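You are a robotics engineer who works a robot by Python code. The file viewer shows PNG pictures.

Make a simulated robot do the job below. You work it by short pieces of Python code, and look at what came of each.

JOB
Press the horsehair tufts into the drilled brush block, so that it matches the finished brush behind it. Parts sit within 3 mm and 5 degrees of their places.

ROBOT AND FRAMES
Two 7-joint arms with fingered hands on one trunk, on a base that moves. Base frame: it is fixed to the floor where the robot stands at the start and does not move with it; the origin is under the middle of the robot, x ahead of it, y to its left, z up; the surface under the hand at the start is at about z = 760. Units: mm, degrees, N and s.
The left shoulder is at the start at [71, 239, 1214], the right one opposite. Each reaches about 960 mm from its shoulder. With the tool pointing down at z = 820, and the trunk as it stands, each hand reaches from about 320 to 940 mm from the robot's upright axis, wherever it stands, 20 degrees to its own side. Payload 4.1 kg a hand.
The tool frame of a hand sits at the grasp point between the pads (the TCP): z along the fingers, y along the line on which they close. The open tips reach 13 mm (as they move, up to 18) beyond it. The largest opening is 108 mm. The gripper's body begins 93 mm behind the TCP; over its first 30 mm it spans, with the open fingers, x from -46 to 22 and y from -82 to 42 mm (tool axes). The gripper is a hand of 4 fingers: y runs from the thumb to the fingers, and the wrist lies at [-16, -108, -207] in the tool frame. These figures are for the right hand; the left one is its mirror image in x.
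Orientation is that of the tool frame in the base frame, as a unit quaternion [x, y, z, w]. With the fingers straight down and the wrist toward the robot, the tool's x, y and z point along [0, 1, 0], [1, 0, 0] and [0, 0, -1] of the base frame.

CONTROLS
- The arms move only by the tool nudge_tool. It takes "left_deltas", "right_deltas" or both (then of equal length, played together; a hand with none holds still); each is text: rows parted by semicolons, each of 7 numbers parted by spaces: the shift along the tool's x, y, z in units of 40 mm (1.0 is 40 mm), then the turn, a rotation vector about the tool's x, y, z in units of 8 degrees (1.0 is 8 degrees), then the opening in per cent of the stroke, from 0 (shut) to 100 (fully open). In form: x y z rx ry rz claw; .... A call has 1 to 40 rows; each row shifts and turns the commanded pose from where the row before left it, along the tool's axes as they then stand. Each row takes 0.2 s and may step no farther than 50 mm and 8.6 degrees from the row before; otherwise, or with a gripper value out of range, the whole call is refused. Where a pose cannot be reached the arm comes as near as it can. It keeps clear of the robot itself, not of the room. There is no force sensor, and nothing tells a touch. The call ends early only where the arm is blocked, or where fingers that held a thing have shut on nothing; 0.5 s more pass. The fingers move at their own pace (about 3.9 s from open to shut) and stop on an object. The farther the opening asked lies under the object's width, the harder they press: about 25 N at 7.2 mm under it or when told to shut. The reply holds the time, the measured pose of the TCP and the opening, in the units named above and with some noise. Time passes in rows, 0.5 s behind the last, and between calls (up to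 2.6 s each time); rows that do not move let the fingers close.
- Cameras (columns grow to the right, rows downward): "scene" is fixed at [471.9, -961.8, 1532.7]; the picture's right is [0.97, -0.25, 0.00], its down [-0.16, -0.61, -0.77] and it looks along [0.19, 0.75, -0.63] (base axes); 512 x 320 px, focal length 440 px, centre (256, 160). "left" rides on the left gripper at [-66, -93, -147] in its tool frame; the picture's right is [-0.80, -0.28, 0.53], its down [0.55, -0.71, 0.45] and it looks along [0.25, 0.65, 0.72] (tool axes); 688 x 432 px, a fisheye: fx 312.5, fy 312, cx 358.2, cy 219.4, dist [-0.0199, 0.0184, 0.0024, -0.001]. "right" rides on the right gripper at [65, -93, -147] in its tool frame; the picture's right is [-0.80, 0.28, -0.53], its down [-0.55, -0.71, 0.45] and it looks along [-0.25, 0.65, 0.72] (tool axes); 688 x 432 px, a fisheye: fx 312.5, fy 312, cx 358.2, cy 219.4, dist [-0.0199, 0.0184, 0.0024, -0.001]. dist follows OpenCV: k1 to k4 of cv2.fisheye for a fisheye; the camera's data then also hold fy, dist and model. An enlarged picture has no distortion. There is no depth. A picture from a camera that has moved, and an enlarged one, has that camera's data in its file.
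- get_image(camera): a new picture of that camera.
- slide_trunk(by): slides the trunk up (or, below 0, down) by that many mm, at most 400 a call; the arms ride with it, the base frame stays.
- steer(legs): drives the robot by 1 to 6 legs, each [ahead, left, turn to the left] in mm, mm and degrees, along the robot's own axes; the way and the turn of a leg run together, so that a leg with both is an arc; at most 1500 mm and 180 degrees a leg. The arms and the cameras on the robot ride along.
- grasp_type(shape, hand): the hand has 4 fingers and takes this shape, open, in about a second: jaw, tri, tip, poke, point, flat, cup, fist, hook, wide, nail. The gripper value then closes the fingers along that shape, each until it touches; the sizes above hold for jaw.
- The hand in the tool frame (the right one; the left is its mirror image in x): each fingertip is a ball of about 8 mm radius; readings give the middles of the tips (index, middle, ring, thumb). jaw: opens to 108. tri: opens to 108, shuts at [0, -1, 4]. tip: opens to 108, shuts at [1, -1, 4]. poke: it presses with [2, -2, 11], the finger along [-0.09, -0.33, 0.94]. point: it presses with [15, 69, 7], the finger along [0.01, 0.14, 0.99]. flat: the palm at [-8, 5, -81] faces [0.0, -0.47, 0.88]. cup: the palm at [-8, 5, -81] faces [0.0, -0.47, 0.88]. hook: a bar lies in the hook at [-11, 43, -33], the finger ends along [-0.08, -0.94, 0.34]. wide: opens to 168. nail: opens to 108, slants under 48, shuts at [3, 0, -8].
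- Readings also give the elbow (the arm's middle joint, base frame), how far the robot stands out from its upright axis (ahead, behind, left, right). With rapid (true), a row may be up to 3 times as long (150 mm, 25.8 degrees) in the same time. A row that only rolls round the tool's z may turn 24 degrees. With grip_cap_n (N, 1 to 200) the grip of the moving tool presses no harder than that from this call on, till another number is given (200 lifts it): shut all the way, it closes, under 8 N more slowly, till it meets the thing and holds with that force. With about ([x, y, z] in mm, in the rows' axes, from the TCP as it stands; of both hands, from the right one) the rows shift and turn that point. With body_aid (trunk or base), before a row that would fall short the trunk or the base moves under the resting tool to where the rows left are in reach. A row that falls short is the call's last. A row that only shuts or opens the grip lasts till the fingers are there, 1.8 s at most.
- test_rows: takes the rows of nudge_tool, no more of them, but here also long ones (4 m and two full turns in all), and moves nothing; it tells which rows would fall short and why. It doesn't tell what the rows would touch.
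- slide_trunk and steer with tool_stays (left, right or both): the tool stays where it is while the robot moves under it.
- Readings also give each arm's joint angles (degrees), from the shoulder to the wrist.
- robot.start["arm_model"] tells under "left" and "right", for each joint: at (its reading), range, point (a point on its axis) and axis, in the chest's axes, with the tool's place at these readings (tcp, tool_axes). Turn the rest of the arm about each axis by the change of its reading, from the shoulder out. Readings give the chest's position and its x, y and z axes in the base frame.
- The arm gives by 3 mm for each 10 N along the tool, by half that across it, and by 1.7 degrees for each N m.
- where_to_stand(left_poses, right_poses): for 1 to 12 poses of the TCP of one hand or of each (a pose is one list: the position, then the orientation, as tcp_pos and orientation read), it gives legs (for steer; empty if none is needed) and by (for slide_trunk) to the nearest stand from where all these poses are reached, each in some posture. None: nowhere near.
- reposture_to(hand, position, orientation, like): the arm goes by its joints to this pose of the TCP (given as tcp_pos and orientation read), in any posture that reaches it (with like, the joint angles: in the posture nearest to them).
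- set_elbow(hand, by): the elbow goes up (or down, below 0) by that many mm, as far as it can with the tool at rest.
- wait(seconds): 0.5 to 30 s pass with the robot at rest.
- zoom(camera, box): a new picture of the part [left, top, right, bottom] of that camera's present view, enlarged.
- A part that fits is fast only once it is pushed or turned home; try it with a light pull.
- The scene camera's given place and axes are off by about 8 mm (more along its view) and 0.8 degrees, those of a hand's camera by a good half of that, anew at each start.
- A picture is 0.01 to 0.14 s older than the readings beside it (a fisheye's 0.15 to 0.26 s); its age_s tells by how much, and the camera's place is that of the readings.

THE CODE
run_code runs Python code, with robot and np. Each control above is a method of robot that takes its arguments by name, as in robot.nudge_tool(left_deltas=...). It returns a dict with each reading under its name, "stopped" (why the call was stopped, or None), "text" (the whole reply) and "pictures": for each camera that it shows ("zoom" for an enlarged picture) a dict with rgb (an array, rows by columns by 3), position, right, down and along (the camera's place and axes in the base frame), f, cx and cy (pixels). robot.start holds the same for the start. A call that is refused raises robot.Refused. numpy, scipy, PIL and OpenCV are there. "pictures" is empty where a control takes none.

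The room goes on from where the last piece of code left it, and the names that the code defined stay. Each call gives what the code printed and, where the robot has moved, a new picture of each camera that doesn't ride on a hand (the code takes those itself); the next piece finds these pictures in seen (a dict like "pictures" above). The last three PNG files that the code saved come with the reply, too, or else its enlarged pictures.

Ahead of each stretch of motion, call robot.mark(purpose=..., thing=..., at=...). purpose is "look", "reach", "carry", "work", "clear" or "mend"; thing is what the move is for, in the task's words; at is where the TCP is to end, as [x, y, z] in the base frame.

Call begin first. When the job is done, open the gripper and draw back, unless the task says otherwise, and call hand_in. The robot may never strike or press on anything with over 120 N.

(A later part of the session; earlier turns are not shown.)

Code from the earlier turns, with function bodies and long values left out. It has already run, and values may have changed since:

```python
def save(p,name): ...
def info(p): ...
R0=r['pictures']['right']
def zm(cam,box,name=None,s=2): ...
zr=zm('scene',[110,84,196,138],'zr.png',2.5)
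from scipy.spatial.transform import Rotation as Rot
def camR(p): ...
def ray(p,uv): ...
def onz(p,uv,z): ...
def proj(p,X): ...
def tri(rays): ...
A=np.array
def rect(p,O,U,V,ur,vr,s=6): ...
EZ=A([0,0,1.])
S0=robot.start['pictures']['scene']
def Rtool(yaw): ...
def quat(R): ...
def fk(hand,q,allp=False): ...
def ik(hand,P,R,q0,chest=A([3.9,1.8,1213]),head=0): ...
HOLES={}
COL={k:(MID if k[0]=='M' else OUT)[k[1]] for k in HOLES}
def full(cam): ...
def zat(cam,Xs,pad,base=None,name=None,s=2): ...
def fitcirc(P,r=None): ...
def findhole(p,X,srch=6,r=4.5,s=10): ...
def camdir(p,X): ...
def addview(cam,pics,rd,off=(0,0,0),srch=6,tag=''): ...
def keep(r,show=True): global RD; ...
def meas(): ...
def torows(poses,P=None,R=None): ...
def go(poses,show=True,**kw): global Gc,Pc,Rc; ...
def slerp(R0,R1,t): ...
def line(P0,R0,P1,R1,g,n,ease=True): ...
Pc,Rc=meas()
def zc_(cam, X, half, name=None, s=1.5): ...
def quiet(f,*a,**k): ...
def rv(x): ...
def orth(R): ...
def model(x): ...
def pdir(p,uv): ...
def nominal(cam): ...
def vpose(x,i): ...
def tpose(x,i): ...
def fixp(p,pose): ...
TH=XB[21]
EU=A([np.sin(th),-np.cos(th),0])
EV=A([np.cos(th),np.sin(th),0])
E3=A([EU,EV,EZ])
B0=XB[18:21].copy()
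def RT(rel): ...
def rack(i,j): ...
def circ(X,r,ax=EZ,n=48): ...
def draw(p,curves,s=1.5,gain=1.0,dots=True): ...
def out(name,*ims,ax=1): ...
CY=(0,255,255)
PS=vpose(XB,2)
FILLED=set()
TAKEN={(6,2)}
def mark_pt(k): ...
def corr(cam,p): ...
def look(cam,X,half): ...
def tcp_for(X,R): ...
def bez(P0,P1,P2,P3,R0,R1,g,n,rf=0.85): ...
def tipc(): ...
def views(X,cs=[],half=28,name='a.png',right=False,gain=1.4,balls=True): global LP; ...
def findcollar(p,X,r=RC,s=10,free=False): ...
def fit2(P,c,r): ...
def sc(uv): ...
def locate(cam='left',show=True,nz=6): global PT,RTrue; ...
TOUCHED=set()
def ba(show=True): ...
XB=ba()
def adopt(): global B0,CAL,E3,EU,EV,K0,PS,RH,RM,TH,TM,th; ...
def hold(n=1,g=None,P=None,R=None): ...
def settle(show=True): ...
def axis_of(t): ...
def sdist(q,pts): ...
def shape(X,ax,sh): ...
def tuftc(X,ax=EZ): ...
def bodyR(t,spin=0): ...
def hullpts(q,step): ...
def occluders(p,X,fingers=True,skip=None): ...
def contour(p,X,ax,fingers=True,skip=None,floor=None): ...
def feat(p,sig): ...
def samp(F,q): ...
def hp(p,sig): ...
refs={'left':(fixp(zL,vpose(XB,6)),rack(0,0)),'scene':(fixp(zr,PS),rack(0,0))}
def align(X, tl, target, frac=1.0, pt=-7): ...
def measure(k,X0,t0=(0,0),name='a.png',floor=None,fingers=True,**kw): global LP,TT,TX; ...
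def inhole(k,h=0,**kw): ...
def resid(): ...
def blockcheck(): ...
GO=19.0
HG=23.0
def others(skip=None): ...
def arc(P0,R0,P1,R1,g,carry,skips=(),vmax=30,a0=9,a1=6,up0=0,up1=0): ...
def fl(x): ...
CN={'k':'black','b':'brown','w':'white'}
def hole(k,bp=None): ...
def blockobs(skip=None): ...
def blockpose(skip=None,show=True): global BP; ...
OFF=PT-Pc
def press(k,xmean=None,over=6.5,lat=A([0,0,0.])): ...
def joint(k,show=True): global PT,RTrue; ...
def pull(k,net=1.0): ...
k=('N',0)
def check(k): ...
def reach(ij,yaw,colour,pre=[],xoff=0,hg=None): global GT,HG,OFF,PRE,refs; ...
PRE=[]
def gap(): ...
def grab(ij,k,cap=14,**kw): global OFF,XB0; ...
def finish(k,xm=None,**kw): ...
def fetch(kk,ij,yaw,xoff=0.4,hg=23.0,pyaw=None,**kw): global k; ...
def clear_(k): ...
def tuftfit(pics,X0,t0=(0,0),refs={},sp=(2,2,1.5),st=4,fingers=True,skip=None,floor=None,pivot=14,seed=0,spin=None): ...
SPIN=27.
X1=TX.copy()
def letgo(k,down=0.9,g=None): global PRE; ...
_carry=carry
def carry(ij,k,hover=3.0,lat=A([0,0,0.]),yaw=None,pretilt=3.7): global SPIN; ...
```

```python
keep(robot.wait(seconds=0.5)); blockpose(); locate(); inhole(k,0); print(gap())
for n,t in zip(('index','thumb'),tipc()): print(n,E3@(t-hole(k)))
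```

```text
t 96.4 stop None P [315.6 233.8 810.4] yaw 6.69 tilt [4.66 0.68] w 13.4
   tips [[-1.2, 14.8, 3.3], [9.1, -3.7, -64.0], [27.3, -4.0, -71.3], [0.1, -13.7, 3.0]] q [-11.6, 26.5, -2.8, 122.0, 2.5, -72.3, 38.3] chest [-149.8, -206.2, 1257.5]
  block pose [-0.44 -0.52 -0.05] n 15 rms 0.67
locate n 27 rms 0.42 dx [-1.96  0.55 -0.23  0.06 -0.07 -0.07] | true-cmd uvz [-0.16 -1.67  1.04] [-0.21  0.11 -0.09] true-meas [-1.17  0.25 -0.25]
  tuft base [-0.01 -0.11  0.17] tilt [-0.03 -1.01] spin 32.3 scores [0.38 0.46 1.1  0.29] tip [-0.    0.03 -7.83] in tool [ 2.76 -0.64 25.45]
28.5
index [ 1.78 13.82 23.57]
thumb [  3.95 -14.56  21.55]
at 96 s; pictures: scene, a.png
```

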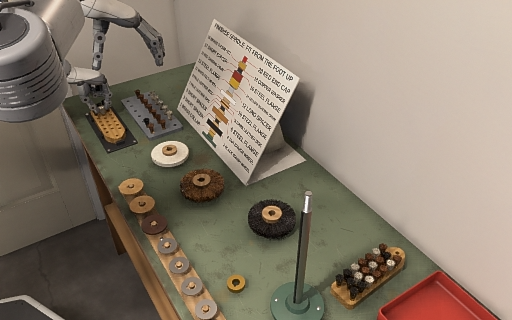

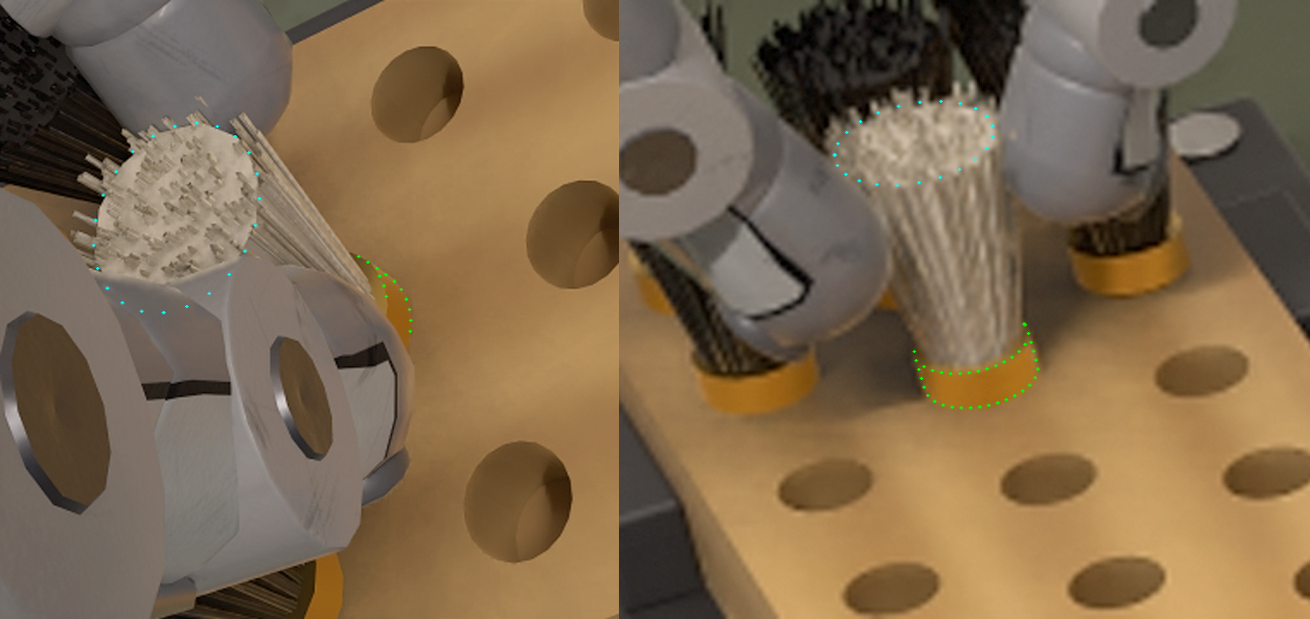

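```python
def letgo(k,down=0.9,g=None):
    global PRE
    robot.mark(purpose='clear',thing=CN[COL[k]]+' horsehair tuft',at=fl(PT+20*EZ))
    mid=k[0]=='M'; g=15 if mid else GO; P=Pc-down*EZ
    r=go([(P,Rc,0),(P,Rc,g)],False); FILLED.add(k); print('  open',RD['left_width'],round(gap(),1))
    if mid: PRE=[(P+2.2*EU+2.5*EZ,Rc,g),(P+3*EU+11*EZ,Rc,GO)]
    if gap()<(26.5 if mid else 29): keep(robot.wait(seconds=0.5))
    assert gap()>(26.5 if mid else 29)
GO=20.
PRE[-1]=(PRE[-1][0],PRE[-1][1],GO)
fetch(('F',2),(1,2),24)
```

```text
block pose [-0.48 -0.7   0.12] n 15 rms 0.63
locate n 8 rms 0.44 dx [ 0.52  0.78 -0.38  0.04 -0.09  0.02] | true-cmd uvz [-0.33 -1.7   0.36] [ 0.02  0.16 -0.14] true-meas [-0.94 -0.28  0.18]
  grasp error (tool xyz) [-0.06  0.14  0.49]
  base in tool before grip [ 0.2  -1.17 26.31]
  grip 10.9 24.0
t 104.7 stop None P [337.2 231.5 821.3] yaw 23.64 tilt [2.78 2.26] w 10.9
   tips [[-1.0, 10.6, 4.7], [9.2, -3.1, -63.5], [26.1, -5.1, -71.0], [-0.5, -14.2, 3.0]] q [-3.9, 21.4, -4.4, 118.3, -9.7, -85.5, 50.1] chest [-150.6, -205.3, 1258.1]
locate n 26 rms 0.40 dx [-0.25  1.09 -0.17  0.02 -0.04  0.03] | true-cmd uvz [-0.48 -1.57  1.68] [-0.07 -0.24 -0.03] true-meas [-2.63  0.12  1.01]
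  tuft base [-0.2  -0.17 12.84] tilt [ 0.46 -1.28] spin 3.5 scores [0.75 0.47 1.15 0.27] tip [-0.26  0.01  4.84] in tool [-0.28 -2.24 24.87]
at 105 s; pictures: scene, b.png, a.png
```

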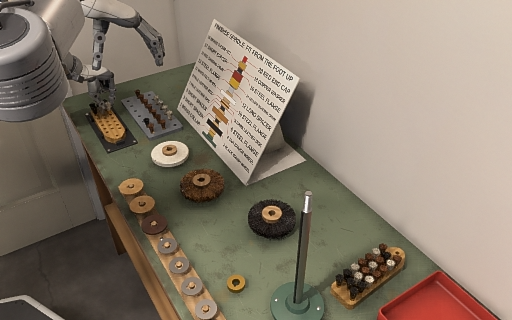

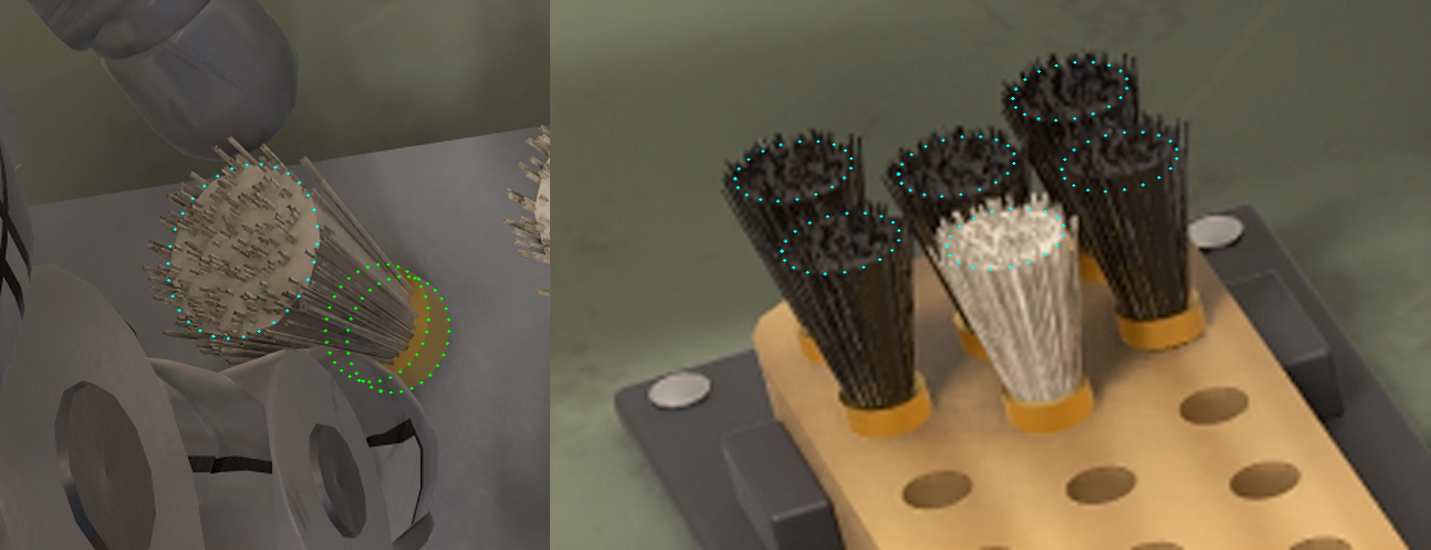

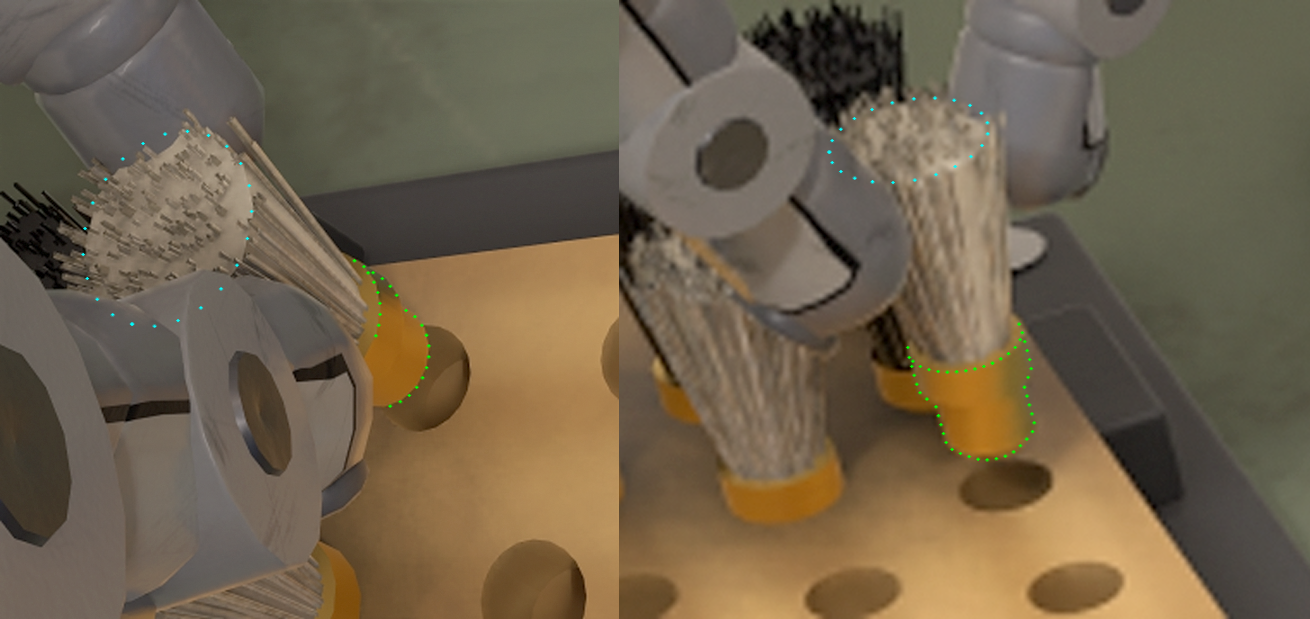

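```python
finish(k)
fetch(('N',2),(2,2),-22)
```

```text
t 107.3 stop None P [337.5 233.2 808.4] yaw 23.68 tilt [2.03 1.72] w 12.1
   tips [[-1.4, 9.3, 3.8], [9.2, -3.1, -63.5], [26.1, -5.1, -71.0], [0.2, -13.4, 1.6]] q [-4.0, 21.0, -4.3, 116.0, -9.3, -83.7, 50.1] chest [-150.5, -207.0, 1258.9]
locate n 22 rms 0.85 dx [-0.92  2.02 -0.63 -0.01 -0.28  0.02] | true-cmd uvz [-0.31 -1.91  6.8 ] [ 0.49 -0.15 -0.08] true-meas [-1.1  -0.37 -0.33]
  tuft base [-0.07  0.17 -0.22] tilt [-0.18 -0.59] spin 2.3 scores [0.71 0.44 1.06 0.18] tip [-0.05  0.25 -8.22] in tool [-0.39 -1.86 23.72]
  block at tuft [-0.03  0.1   0.11] rot [ 0.04  0.07 -0.07] sd z 0.05 rms 0.39 cam dx [-0.6  -0.51 -0.04  0.01 -0.    0.09] true-cmd [-0.34 -1.8   0.35]
  tuft base [-0.04  0.12 -0.03] tilt [-0.14 -0.81] spin 3.3 scores [0.73 0.48 1.1  0.29] tip [-0.02  0.24 -8.03] in tool [-0.49 -1.92 25.08]
  PULL: tuft rose -0.03, block there rose 0.11
Traceback (most recent call last):
  File "code54", line 2, in <module>
    finish(k)
    ~~~~~~^^^
  File "code48", line 28, in finish
    check(k)
    ~~~~~^^^
  File "code46", line 9, in check
    a,b=pull(k); assert a-b<0.35 and (b>0.15 or (PT-Pc)[2]<0.2), 'pull unclear'
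                        ^^^^^^^^^^^^^^^^^^^^^^^^^^^^^^^^^^^^^^^
AssertionError: pull unclear
at 109 s; pictures: scene, a.png
```

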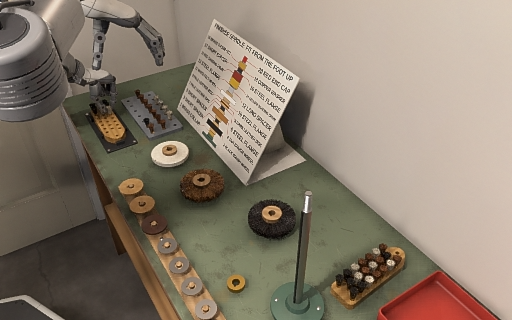

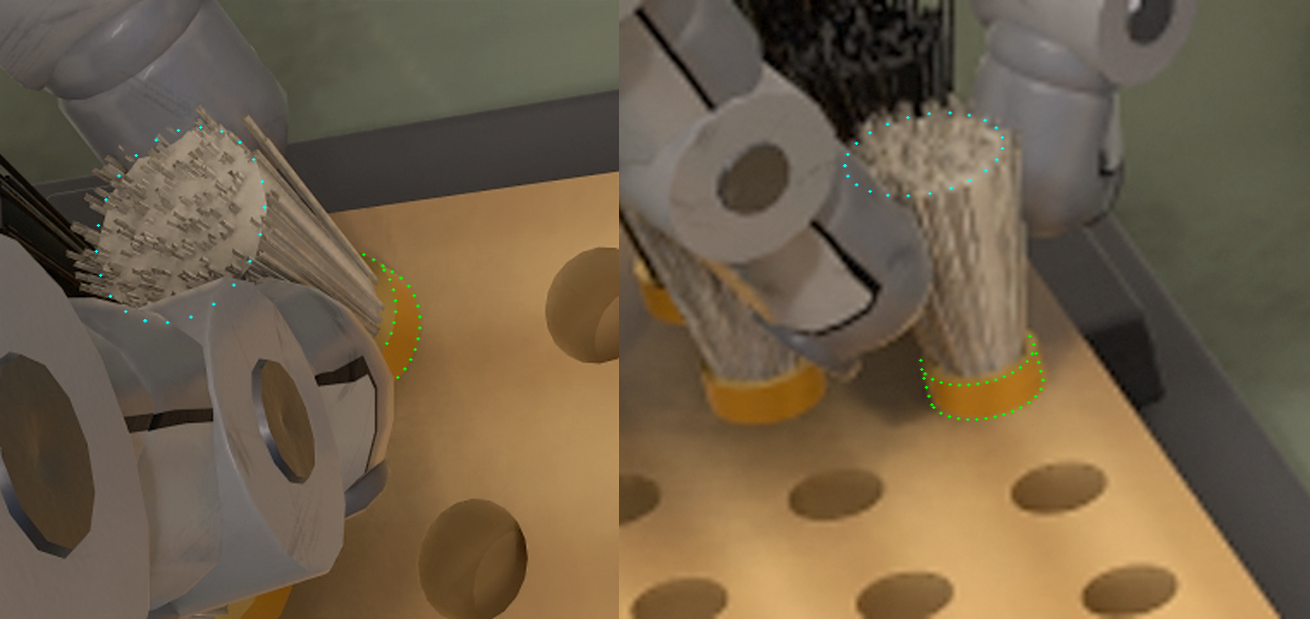

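```python
pull.__defaults__=(1.6,)
def check(k):
    a,b=pull(k); ten=NEUT-(PT-Pc)[2]; print('  stretch %.2f'%ten)
    assert a-b<0.4 and (b>0.2 or ten>0.7), 'pull unclear'
    letgo(k,max(b,0.3))
def finish(k,xm=None,**kw):
    global NEUT
    NEUT=(PT-Pc)[2]
    x=(RTrue.T@(TX-PT))[0]; xm=XB0[0] if xm is None else xm
    X,t=press(k,0.8*x+0.2*xm if x<xm else x,**kw); h=(X-hole(k))[2]
    assert h<0.5 and np.hypot(*t)<2.5, 'not seated'
    check(k)
letgo(k,0.4)
fetch(('N',2),(2,2),-22)
```

```text
open 23.0 37.3
  block pose [-0.56 -0.63  0.04] n 14 rms 0.77
locate n 17 rms 0.43 dx [-0.49  0.65 -0.46  0.02  0.02  0.  ] | true-cmd uvz [-0.31 -0.99  0.3 ] [ 0.07 -0.08 -0.04] true-meas [-1.73 -0.47 -0.88]
  grasp error (tool xyz) [-0.38  1.08  0.55]
  base in tool before grip [ 0.22 -1.04 26.25]
  grip 11.7 25.0
t 119.2 stop None P [302.1 221.3 822.7] yaw -22.25 tilt [ 3.15 -0.37] w 11.1
   tips [[-0.5, 11.6, 3.8], [8.7, -2.9, -62.4], [27.2, -4.6, -71.6], [0.2, -13.2, 2.6]] q [-15.1, 37.6, -0.6, 125.7, 28.5, -64.4, 14.2] chest [-151.4, -205.8, 1257.8]
locate n 18 rms 0.25 dx [-0.56  2.78  1.41 -0.15 -0.01  0.03] | true-cmd uvz [-0.64 -1.97  1.09] [-0.46 -0.07  0.06] true-meas [-1.74 -0.74 -0.99]
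  tuft base [-0.52  0.3  10.94] tilt [-0.59 -1.71] spin -5.3 scores [0.85 0.55 1.17 0.31] tip [-0.44  0.54  2.94] in tool [ 0.07 -0.95 26.25]
at 119 s; pictures: scene, b.png, a.png
```

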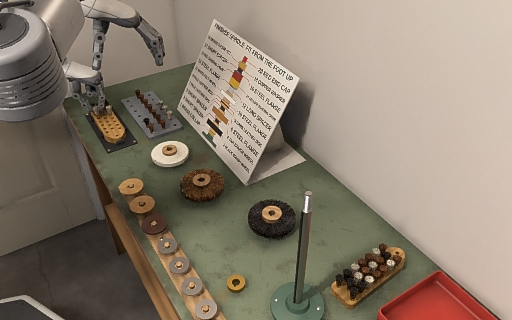

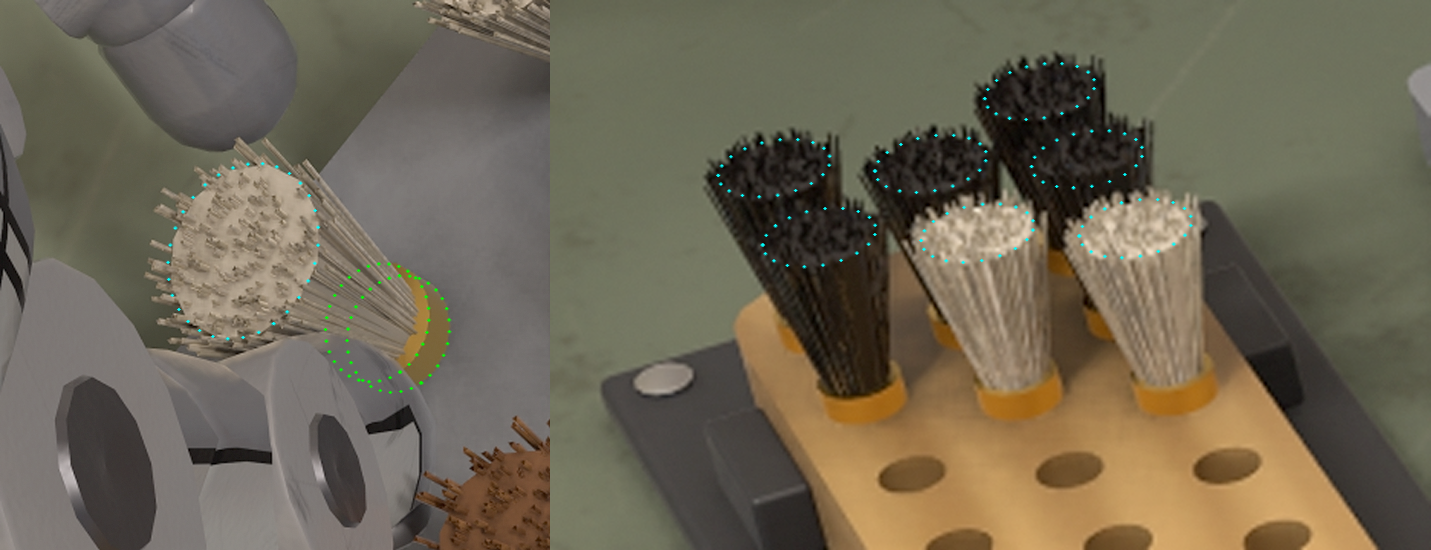

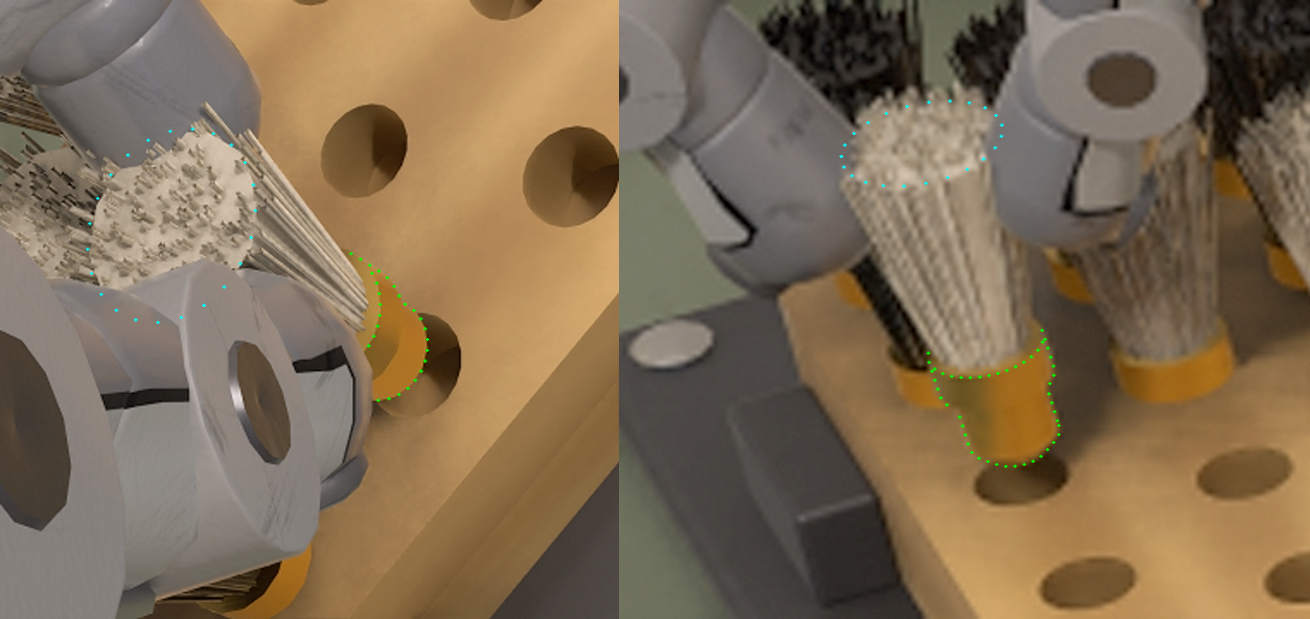

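```python
def grab(ij,k,cap=14,**kw):
    global OFF,XB0
    TOUCHED.add(ij); e=GT-PT; e[2]=0; pre=[]; et=Rc.T@e
    P0=Pc.copy()
    if abs(et[0])>0.65 or abs(et[1])>1.2: P0=Pc+e; pre=[(P0,Rc,GO)]
    XB0=RTrue.T@(rack(*ij)-(PT+P0-Pc)); print('  base in tool before grip',XB0); XB0=XB0+[-.5,-.4,-1.1]
    r=go(pre+[(P0,Rc,0)],False,grip_cap_n=cap); print('  grip',RD['left_width'],round(gap(),1)); assert not r['stopped'] and 20.5<gap()<28.5
    OFF=A([-.35,-1.55,1.2])@E3
    carry(ij,k,**kw)
finish(k)
fetch(('M',2),(0,1),4,xoff=2.0,hg=24.0); clear_(k)
```

```text
t 121.8 stop None P [301.8 221.4 809.5] yaw -22.26 tilt [ 1.94 -0.24] w 11.4
   tips [[-1.4, 10.5, 4.6], [8.7, -2.9, -62.4], [27.2, -4.6, -71.6], [0.3, -13.6, 1.9]] q [-14.4, 37.2, -1.7, 123.8, 27.9, -64.1, 13.9] chest [-151.6, -207.1, 1258.0]
locate n 18 rms 0.34 dx [-0.97  1.51 -0.7  -0.02 -0.07  0.01] | true-cmd uvz [-0.35 -1.69  6.02] [ 0.32 -0.12  0.06] true-meas [-0.47  0.28 -0.29]
  tuft base [ 0.02  0.14 -0.36] tilt [0.68 0.46] spin -5.1 scores [0.69 0.54 1.01 0.31] tip [-0.08  0.07 -8.36] in tool [ 0.16 -1.48 25.02]
  block at tuft [ 0.12 -0.11  0.31] rot [-0.04  0.21 -0.  ] sd z 0.06 rms 0.55 cam dx [-1.83 -0.38 -1.13  0.1  -0.07  0.01] true-cmd [-0.4  -2.04  0.08]
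  tuft base [ 0.12 -0.06  0.13] tilt [0.38 0.06] spin -5.0 scores [0.75 0.52 1.01 0.26] tip [ 0.07 -0.07 -7.87] in tool [ 0.04 -1.23 26.22]
  PULL: tuft rose 0.13, block there rose 0.31
  stretch 1.01
  open 20.7 37.5
  block pose [-0.36 -0.79 -0.  ] n 13 rms 0.93
locate n 24 rms 0.63 dx [-0.74  0.67  0.12  0.02  0.11  0.12] | true-cmd uvz [ 0.16 -2.25  0.82] [-0.07  0.18 -0.1 ] true-meas [-1.61  0.2   1.14]
  grasp error (tool xyz) [-0.79 -0.45  0.03]
  base in tool before grip [ 1.71 -0.98 27.77]
  grip 11.7 24.4
t 133.1 stop None P [323.1 215.1 821.7] yaw 3.90 tilt [3.47 1.24] w 10.6
   tips [[-2.8, 11.0, 4.2], [9.3, -2.5, -63.7], [26.8, -5.2, -70.9], [-0.4, -13.1, 1.1]] q [-9.4, 26.9, -4.9, 123.8, 2.7, -76.3, 37.1] chest [-150.2, -205.2, 1257.8]
locate n 20 rms 0.42 dx [-0.77 -1.1  -0.82  0.04 -0.1   0.11] | true-cmd uvz [-0.2  -2.29  0.53] [0.15 0.03 0.2 ] true-meas [-0.86 -1.07 -0.05]
  tuft base [ 0.65 -1.32 10.82] tilt [-2.04  1.4 ] spin -3.8 scores [0.8  0.52 1.08 0.35] tip [ 0.94 -1.52  2.83] in tool [ 1.06 -2.26 26.23]
   index rel. tuft [ 3.81 11.44 23.03] nearest neighbour axis 16.0
   thumb rel. tuft [  3.23 -12.95  23.93] nearest neighbour axis 14.8
at 133 s; pictures: scene, b.png, a.png
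```

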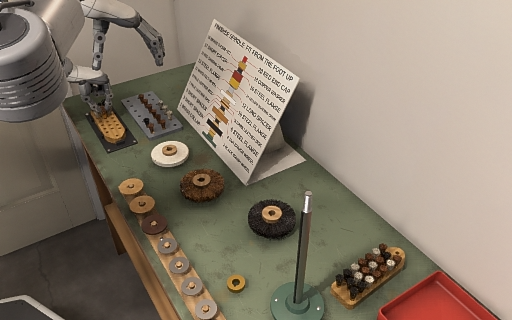

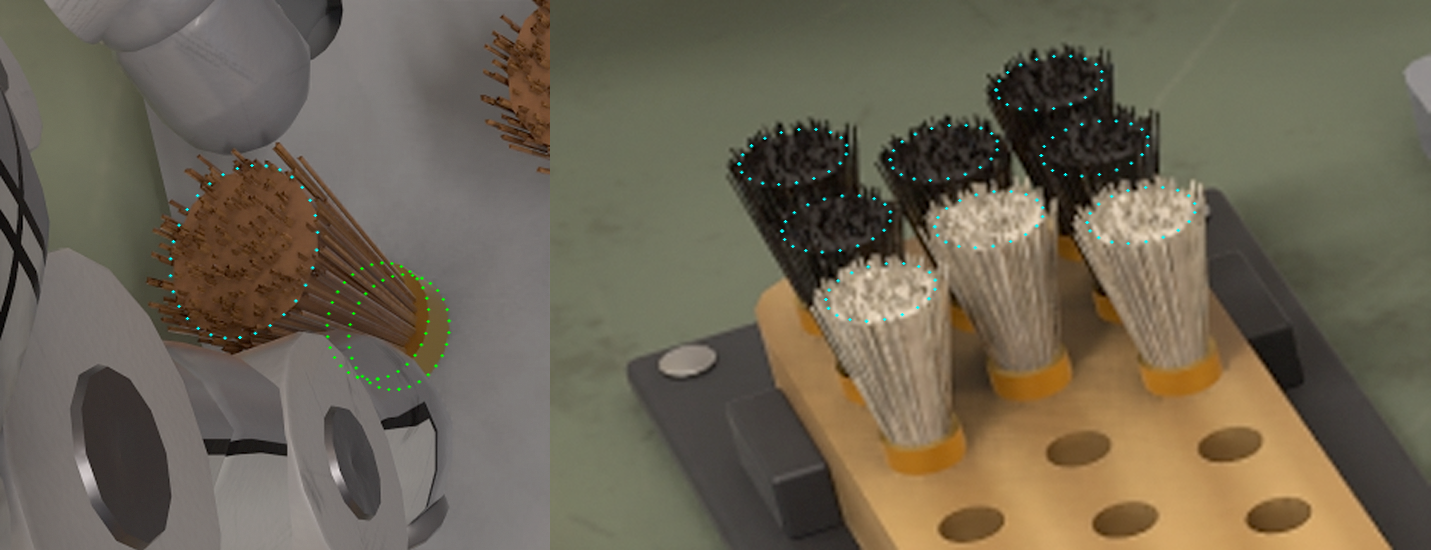

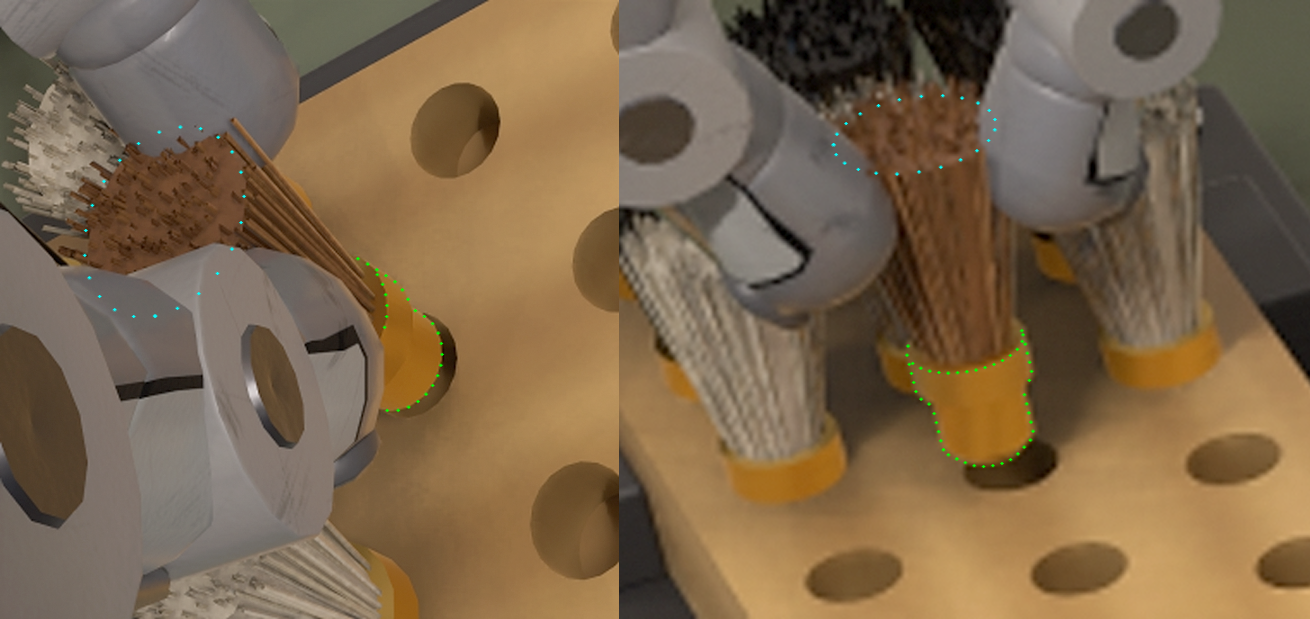

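```python
finish(k)
fetch(('F',3),(1,1),22)
```

```text
t 135.7 stop None P [325.1 214.5 809.2] yaw 3.48 tilt [4.14 3.83] w 10.6
   tips [[-2.8, 11.0, 4.2], [9.3, -2.5, -63.7], [26.8, -5.2, -70.9], [0.1, -12.3, 2.3]] q [-9.9, 25.8, -6.5, 121.6, -1.5, -73.3, 37.0] chest [-152.0, -206.7, 1257.3]
locate n 20 rms 0.39 dx [-0.77 -0.33 -0.79  0.05 -0.17  0.07] | true-cmd uvz [ 0.47 -1.59  5.87] [ 0.19  0.15 -0.03] true-meas [-1.05 -1.42  0.42]
  tuft base [0.01 0.16 0.01] tilt [1.72 1.9 ] spin -3.2 scores [0.53 0.51 0.97 0.38] tip [-0.23 -0.1  -7.98] in tool [ 1.77 -2.66 25.04]
Traceback (most recent call last):
  File "code57", line 2, in <module>
    finish(k)
    ~~~~~~^^^
  File "code55", line 12, in finish
    assert h<0.5 and np.hypot(*t)<2.5, 'not seated'
           ^^^^^^^^^^^^^^^^^^^^^^^^^^
AssertionError: not seated
at 136 s; pictures: scene, a.png
```

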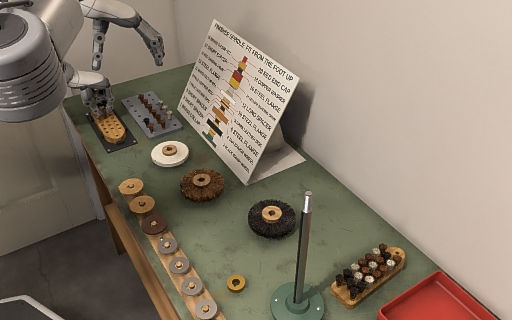

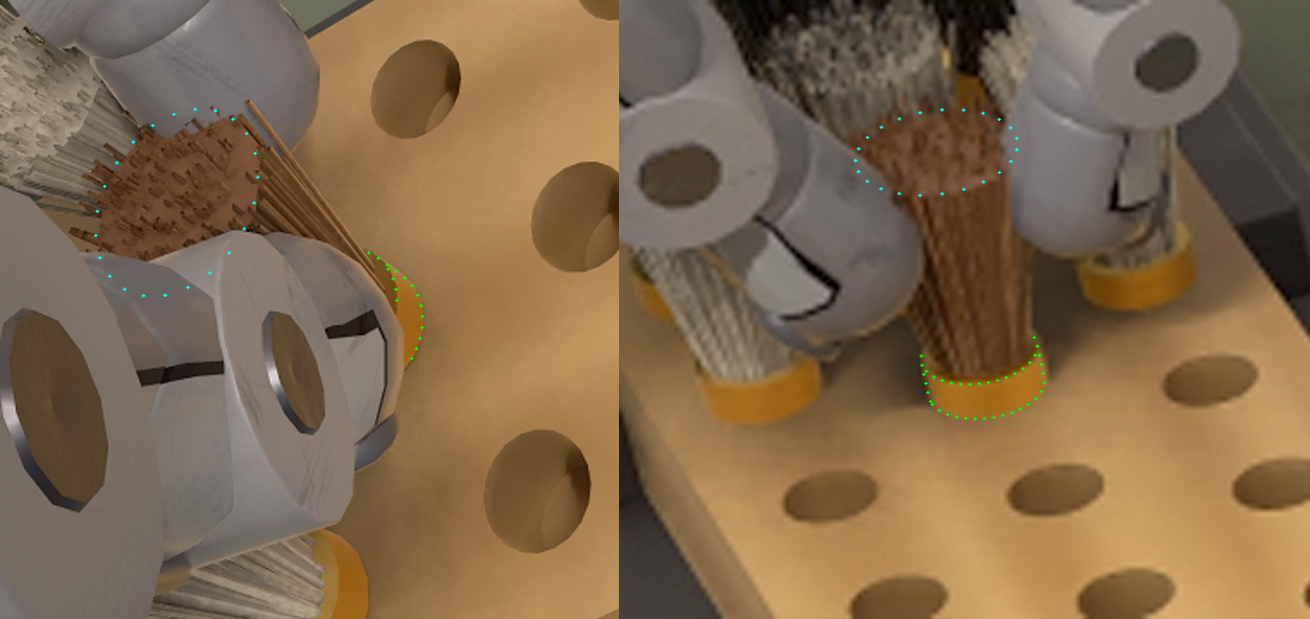

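```python
def pull(k,net=1.6):
    up=(PT-Pc)[2]+net; d=-0.5*(np.tan(np.radians(TT))*23)@E3[:2] if np.hypot(*TT)>1.2 else np.zeros(3)
    r=go([(Pc+d+up*.45*EZ,Rc,0),(Pc+d+up*EZ,Rc,0)],False); settle(False)
    dB=joint(k); X,t=measure(k,hole(k)+dB,floor=B0[2]+dB[2],sp=(.1,.1,1),pivot=0,st=2,name=None)
    print('  PULL: tuft rose %.2f, block there rose %.2f'%((X-hole(k))[2],dB[2]))
    return (X-hole(k))[2],dB[2]
def finish(k,xm=None,**kw):
    global NEUT
    NEUT=(PT-Pc)[2]
    x=(RTrue.T@(TX-PT))[0]; xm=XB0[0] if xm is None else xm
    X,t=press(k,0.8*x+0.2*xm if x<xm else x,lat=A([-.2,-.25,0])@E3,**kw); h=(X-hole(k))[2]
    assert h<0.5 and np.hypot(*t)<3, 'not seated'
    check(k)
check(k)
fetch(('F',3),(1,1),22)
```

```text
block at tuft [-0.2   0.11  0.83] rot [ 0.12 -0.27  0.05] sd z 0.06 rms 0.48 cam dx [-0.36  1.4  -0.24 -0.    0.02  0.05] true-cmd [ 0.27 -1.58  0.3 ]
  tuft base [-0.21  0.15  0.74] tilt [0.84 0.89] spin -3.2 scores [0.59 0.51 0.98 0.46] tip [-0.33  0.02 -7.26] in tool [ 1.41 -2.3  26.23]
  PULL: tuft rose 0.74, block there rose 0.83
  stretch 0.24
  open 14.8 28.9
  block pose [-0.52 -0.64  0.06] n 12 rms 0.84
locate n 14 rms 0.46 dx [-0.9   0.89 -0.14  0.06  0.05 -0.13] | true-cmd uvz [-0.31 -1.94  0.56] [-0.06 -0.18 -0.12] true-meas [-1.2  -0.52  0.48]
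  grasp error (tool xyz) [-0.02 -0.1   0.29]
  base in tool before grip [ 0.28 -0.84 26.51]
  grip 9.3 25.4
t 146.2 stop None P [343.6 211.7 820.6] yaw 21.63 tilt [2.51 2.11] w 9.2
   tips [[-1.2, 12.0, 4.5], [8.5, -2.4, -63.8], [26.6, -4.4, -70.9], [-0.2, -13.4, 3.0]] q [-3.0, 19.6, -5.9, 118.2, -11.0, -85.7, 48.7] chest [-149.2, -206.3, 1259.0]
locate n 21 rms 0.29 dx [-0.29  0.8  -1.27  0.08  0.   -0.06] | true-cmd uvz [-1.06 -1.77  0.73] [-0.29 -0.1   0.01] true-meas [-2.11 -0.62 -0.02]
  tuft base [-0.52  0.1  10.71] tilt [ 0.38 -0.51] spin 3.1 scores [0.73 0.45 1.08 0.44] tip [-0.58  0.17  2.71] in tool [-0.15 -0.99 25.35]
at 146 s; pictures: scene, b.png, a.png
```

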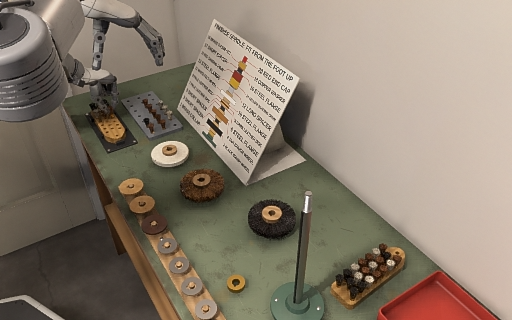

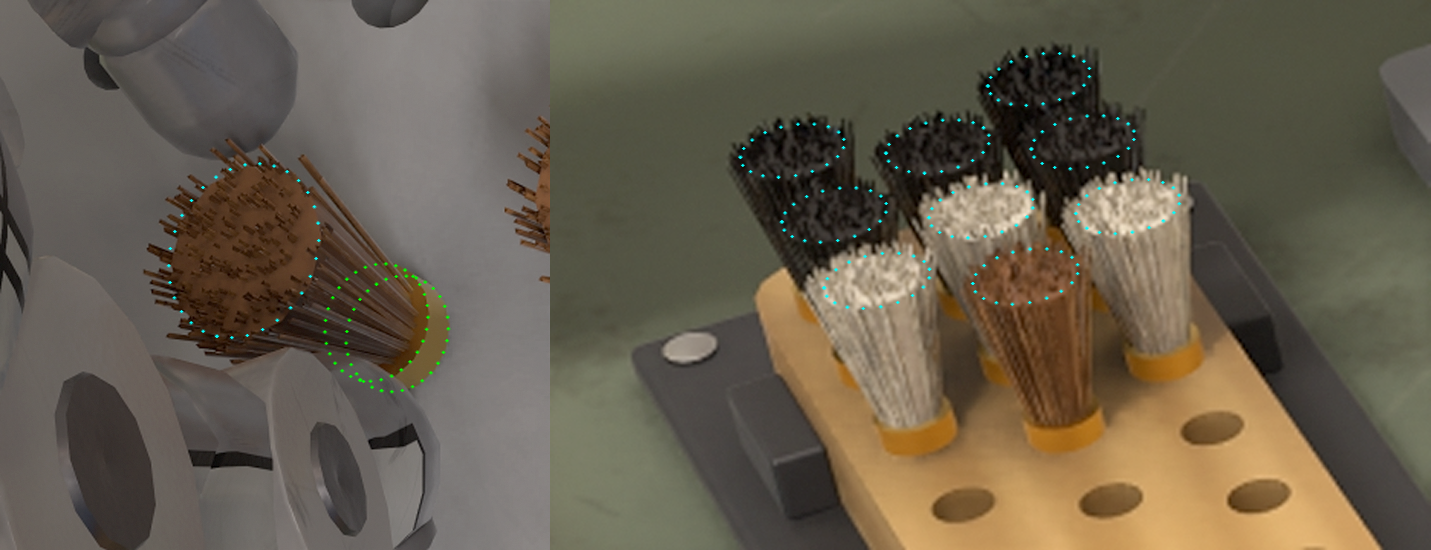

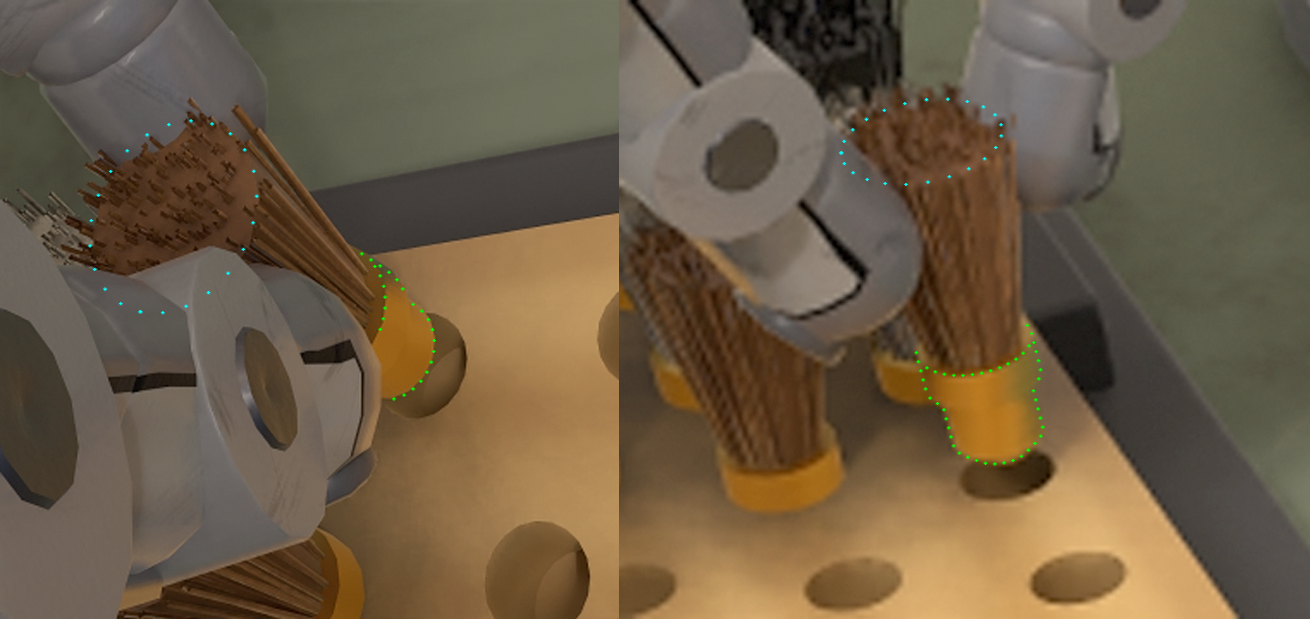

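```python
finish(k)
fetch(('N',3),(2,1),-22)
```

```text
t 148.8 stop None P [343.6 211.6 807.1] yaw 21.64 tilt [2.62 1.8 ] w 10.1
   tips [[-1.2, 12.0, 4.5], [8.5, -2.4, -63.8], [26.6, -4.4, -70.9], [-0.2, -13.4, 3.0]] q [-3.6, 19.9, -6.5, 116.6, -10.8, -83.6, 49.9] chest [-150.2, -207.2, 1258.7]
locate n 17 rms 0.27 dx [-0.55  1.03  0.37 -0.02 -0.03 -0.07] | true-cmd uvz [-0.29 -1.67  5.91] [ 0.15 -0.12 -0.03] true-meas [-1.28 -0.62  1.45]
  tuft base [ 0.06  0.06 -0.03] tilt [ 1.25 -0.16] spin 2.8 scores [0.55 0.34 1.01 0.37] tip [-0.12  0.08 -8.03] in tool [ 0.32 -0.71 24.07]
  block at tuft [-0.04  0.01  0.64] rot [ 0.84 -0.02  0.02] sd z 0.05 rms 0.74 cam dx [-1.33 -0.64 -0.55  0.14 -0.1   0.04] true-cmd [-0.41 -2.16  0.43]
  tuft base [0.01 0.01 0.7 ] tilt [ 0.52 -1.25] spin 2.5 scores [0.63 0.4  1.   0.31] tip [-0.06  0.18 -7.3 ] in tool [-0.16 -0.43 25.39]
  PULL: tuft rose 0.70, block there rose 0.64
  stretch 0.30
  open 22.0 37.4
  block pose [-0.48 -0.69  0.1 ] n 11 rms 0.65
locate n 14 rms 0.60 dx [-0.96  0.57 -1.    0.01 -0.03  0.07] | true-cmd uvz [ 0.18 -1.27  0.59] [-0.14  0.01  0.13] true-meas [-1.78 -0.07  0.52]
  grasp error (tool xyz) [-0.94  1.01  0.26]
  base in tool before grip [ 0.22 -0.94 26.55]
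  grip 12.3 24.3
t 160.2 stop None P [308.2 201.1 820.5] yaw -22.18 tilt [ 3.32 -0.21] w 11.7
   tips [[-0.7, 11.7, 3.6], [9.2, -3.5, -62.3], [27.0, -3.3, -70.7], [-0.4, -12.6, 2.8]] q [-13.7, 36.1, -3.1, 126.4, 25.2, -65.7, 16.0] chest [-149.2, -204.5, 1259.5]
locate n 14 rms 0.26 dx [-1.31  0.76 -0.28 -0.06 -0.01 -0.07] | true-cmd uvz [-1.08 -2.18  0.99] [-0.31  0.05  0.11] true-meas [-1.76 -0.88  0.38]
  tuft base [-1.16  0.04 11.54] tilt [ 0.46 -0.73] spin -3.9 scores [0.67 0.43 1.14 0.4 ] tip [-1.22  0.15  3.54] in tool [ 0.59 -1.04 24.81]
at 160 s; pictures: scene, b.png, a.png
```

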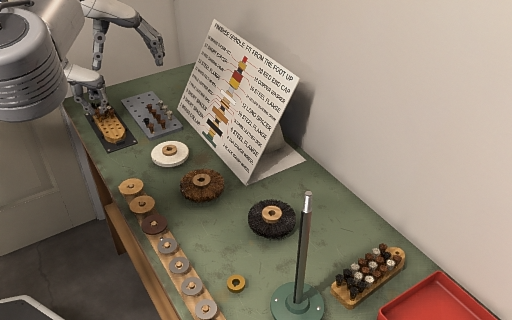

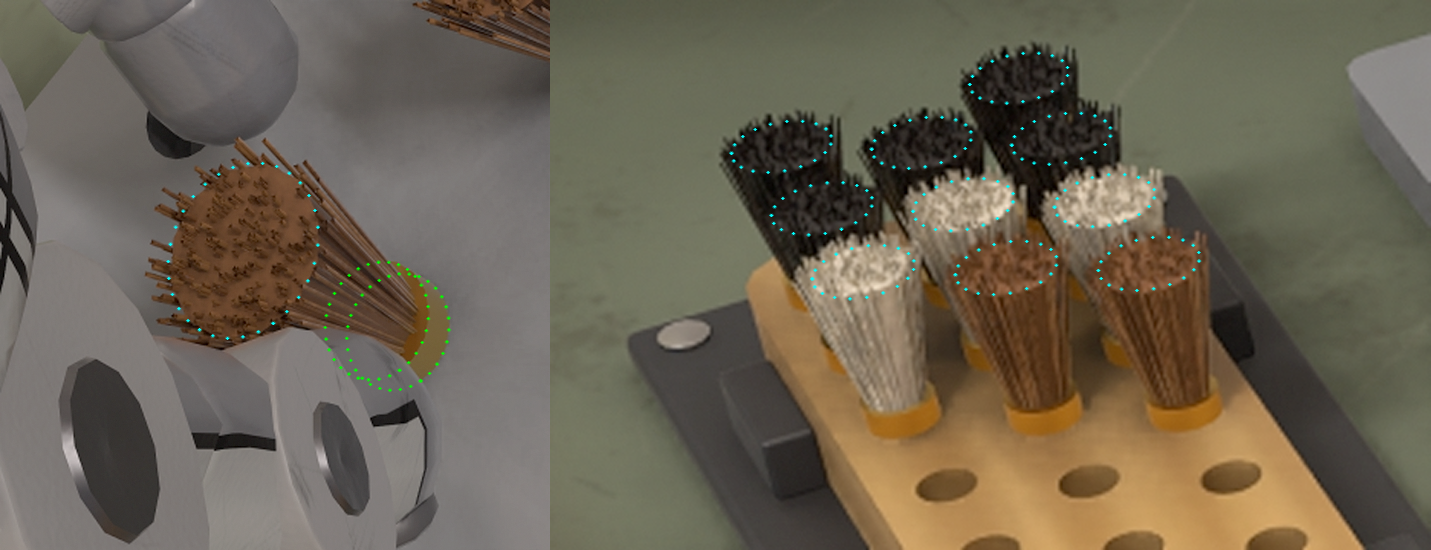

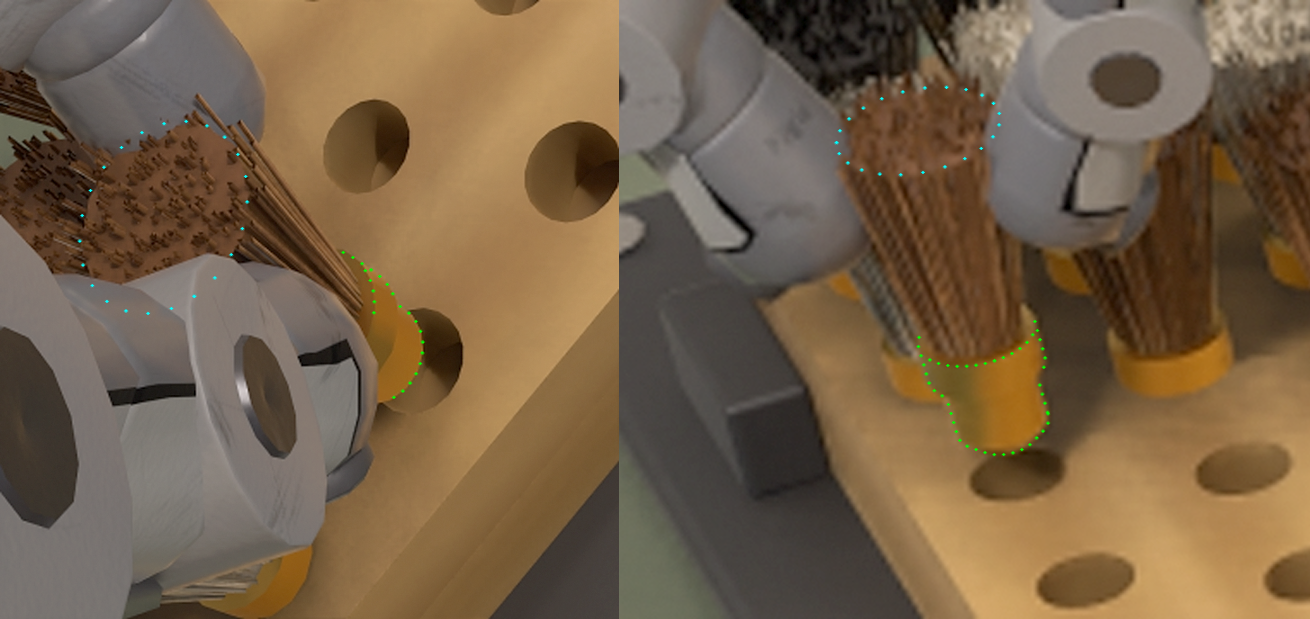

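```python
Xc,e=tri([ray(fixp(S0,PS),[216,19.5]),ray(fixp(R0,vpose(XB,1)),[198,84])]); print('card top',E3@(Xc-rack(3,2)),A(e))
Xd=onz(fixp(zr,PS),A([997,371])/2.5,762); print('card foot',E3@(Xd-rack(3,2)))
assert (Xc-Xd)@EV>40 and (Xd-rack(3,2))@EV>40
def reach(ij,yaw,colour,pre=[],xoff=0,hg=None):
    global OFF,refs,GT,HG,PRE
    if hg: HG=hg
    pre=pre or PRE; PRE=[]
    R1=RT(yaw); OFF=A([-0.25,-1.6-0.012*yaw,0.6])@E3
    GT=tcp_for(rack(*ij)+HG*EZ,R1)-xoff*R1[:,0]
    robot.mark(purpose='reach',thing=CN[colour]+' horsehair tuft',at=fl(GT))
    P0,R0_=(pre[-1][0],pre[-1][1]) if pre else (Pc,Rc)
    r=go(pre+arc(P0,R0_,GT-OFF,R1,GO,False,up0=17 if not pre else 4,up1=15),False); assert not r['stopped']
    keep(robot.wait(seconds=0.5),False); blockpose(); locate(); OFF=PT-Pc
    print('  grasp error (tool xyz)',R1.T@(PT-GT))
    refs={'left':(look('left',rack(*ij)+22*EZ,20),rack(*ij)),'scene':(look('scene',rack(*ij)+22*EZ,24),rack(*ij))}
    p=look('scene',np.mean([hole(kk) for kk in FILLED],0)+12*EZ,30+1.5*len(FILLED))
    out('b.png',draw(refs['left'][0],tuftc(rack(*ij))[:3],.8,1.4),draw(p,[(circ(hole(kk)+27*EZ,7.4,n=20),CY) for kk in FILLED],1.72,1.3))
finish(k)
fetch(('M',3),(3,2),-20,xoff=2.0,hg=24.0,pyaw=4); clear_(k)
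```

```text
card top [ 14.94 201.36 249.03] [0.41 0.41]
card foot [  9.07  47.25 -10.47]
t 162.8 stop None P [308.8 198.7 807.8] yaw -22.16 tilt [ 3.54 -0.78] w 12.2
   tips [[-0.7, 11.7, 3.6], [9.2, -3.5, -62.3], [27.0, -3.3, -70.7], [-0.4, -12.6, 2.8]] q [-13.7, 35.3, -3.8, 124.3, 25.0, -63.7, 15.3] chest [-151.6, -205.6, 1257.5]
locate n 13 rms 0.48 dx [-2.18  2.12 -0.83 -0.01 -0.18  0.04] | true-cmd uvz [-0.23 -1.82  5.89] [ 0.41 -0.08  0.08] true-meas [-2.63 -0.34 -0.05]
  tuft base [ 0.03  0.25 -0.33] tilt [1.68 0.27] spin -6.3 scores [0.42 0.31 0.89 0.39] tip [-0.21  0.21 -8.33] in tool [ 1.14 -1.38 23.52]
  block at tuft [-0.1   0.44  0.  ] rot [-0.01  0.02 -0.19] sd z 0.07 rms 0.17 cam dx [-0.91  0.46  0.04 -0.1  -0.08  0.05] true-cmd [-0.6  -1.29 -0.06]
  tuft base [-0.12  0.47 -0.15] tilt [0.09 0.3 ] spin -4.2 scores [0.52 0.45 0.95 0.43] tip [-0.14  0.43 -8.15] in tool [ 0.55 -1.31 24.89]
  PULL: tuft rose -0.15, block there rose 0.00
  stretch 1.05
  open 23.3 37.0
  block pose [-0.47 -0.28 -0.1 ] n 10 rms 0.31
locate n 12 rms 0.51 dx [-0.76 -0.58 -0.6  -0.06  0.02 -0.02] | true-cmd uvz [ 0.28 -1.83  0.23] [-0.08 -0.23 -0.06] true-meas [-1.84 -0.36  0.61]
  grasp error (tool xyz) [-0.66 -0.26  0.37]
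  base in tool before grip [ 1.92 -1.   27.43]
  grip 12.7 24.0
t 174.6 stop None P [328.7 193.6 822.3] yaw 3.49 tilt [3.25 1.11] w 11.7
   tips [[-0.8, 12.3, 3.1], [9.6, -2.4, -64.0], [27.2, -3.8, -71.1], [-1.4, -11.6, 3.1]] q [-8.0, 26.4, -7.5, 123.8, 1.2, -77.6, 38.8] chest [-148.7, -206.3, 1259.5]
locate n 13 rms 0.17 dx [ 0.02 -0.56  0.59  0.05 -0.07  0.11] | true-cmd uvz [-0.22 -2.01  0.99] [-0.26 -0.28 -0.23] true-meas [-1.96  0.94 -0.54]
  tuft base [-0.69  0.5  10.8 ] tilt [-0.04 -0.68] spin 28.5 scores [0.3  0.49 1.23 0.38] tip [-0.68  0.59  2.8 ] in tool [ 2.61 -0.5  26.46]
   index rel. tuft [ 2.56 11.86 23.96] nearest neighbour axis 14.7
   thumb rel. tuft [  4.73 -11.92  22.82] nearest neighbour axis 16.6
at 175 s; pictures: scene, b.png, a.png
```

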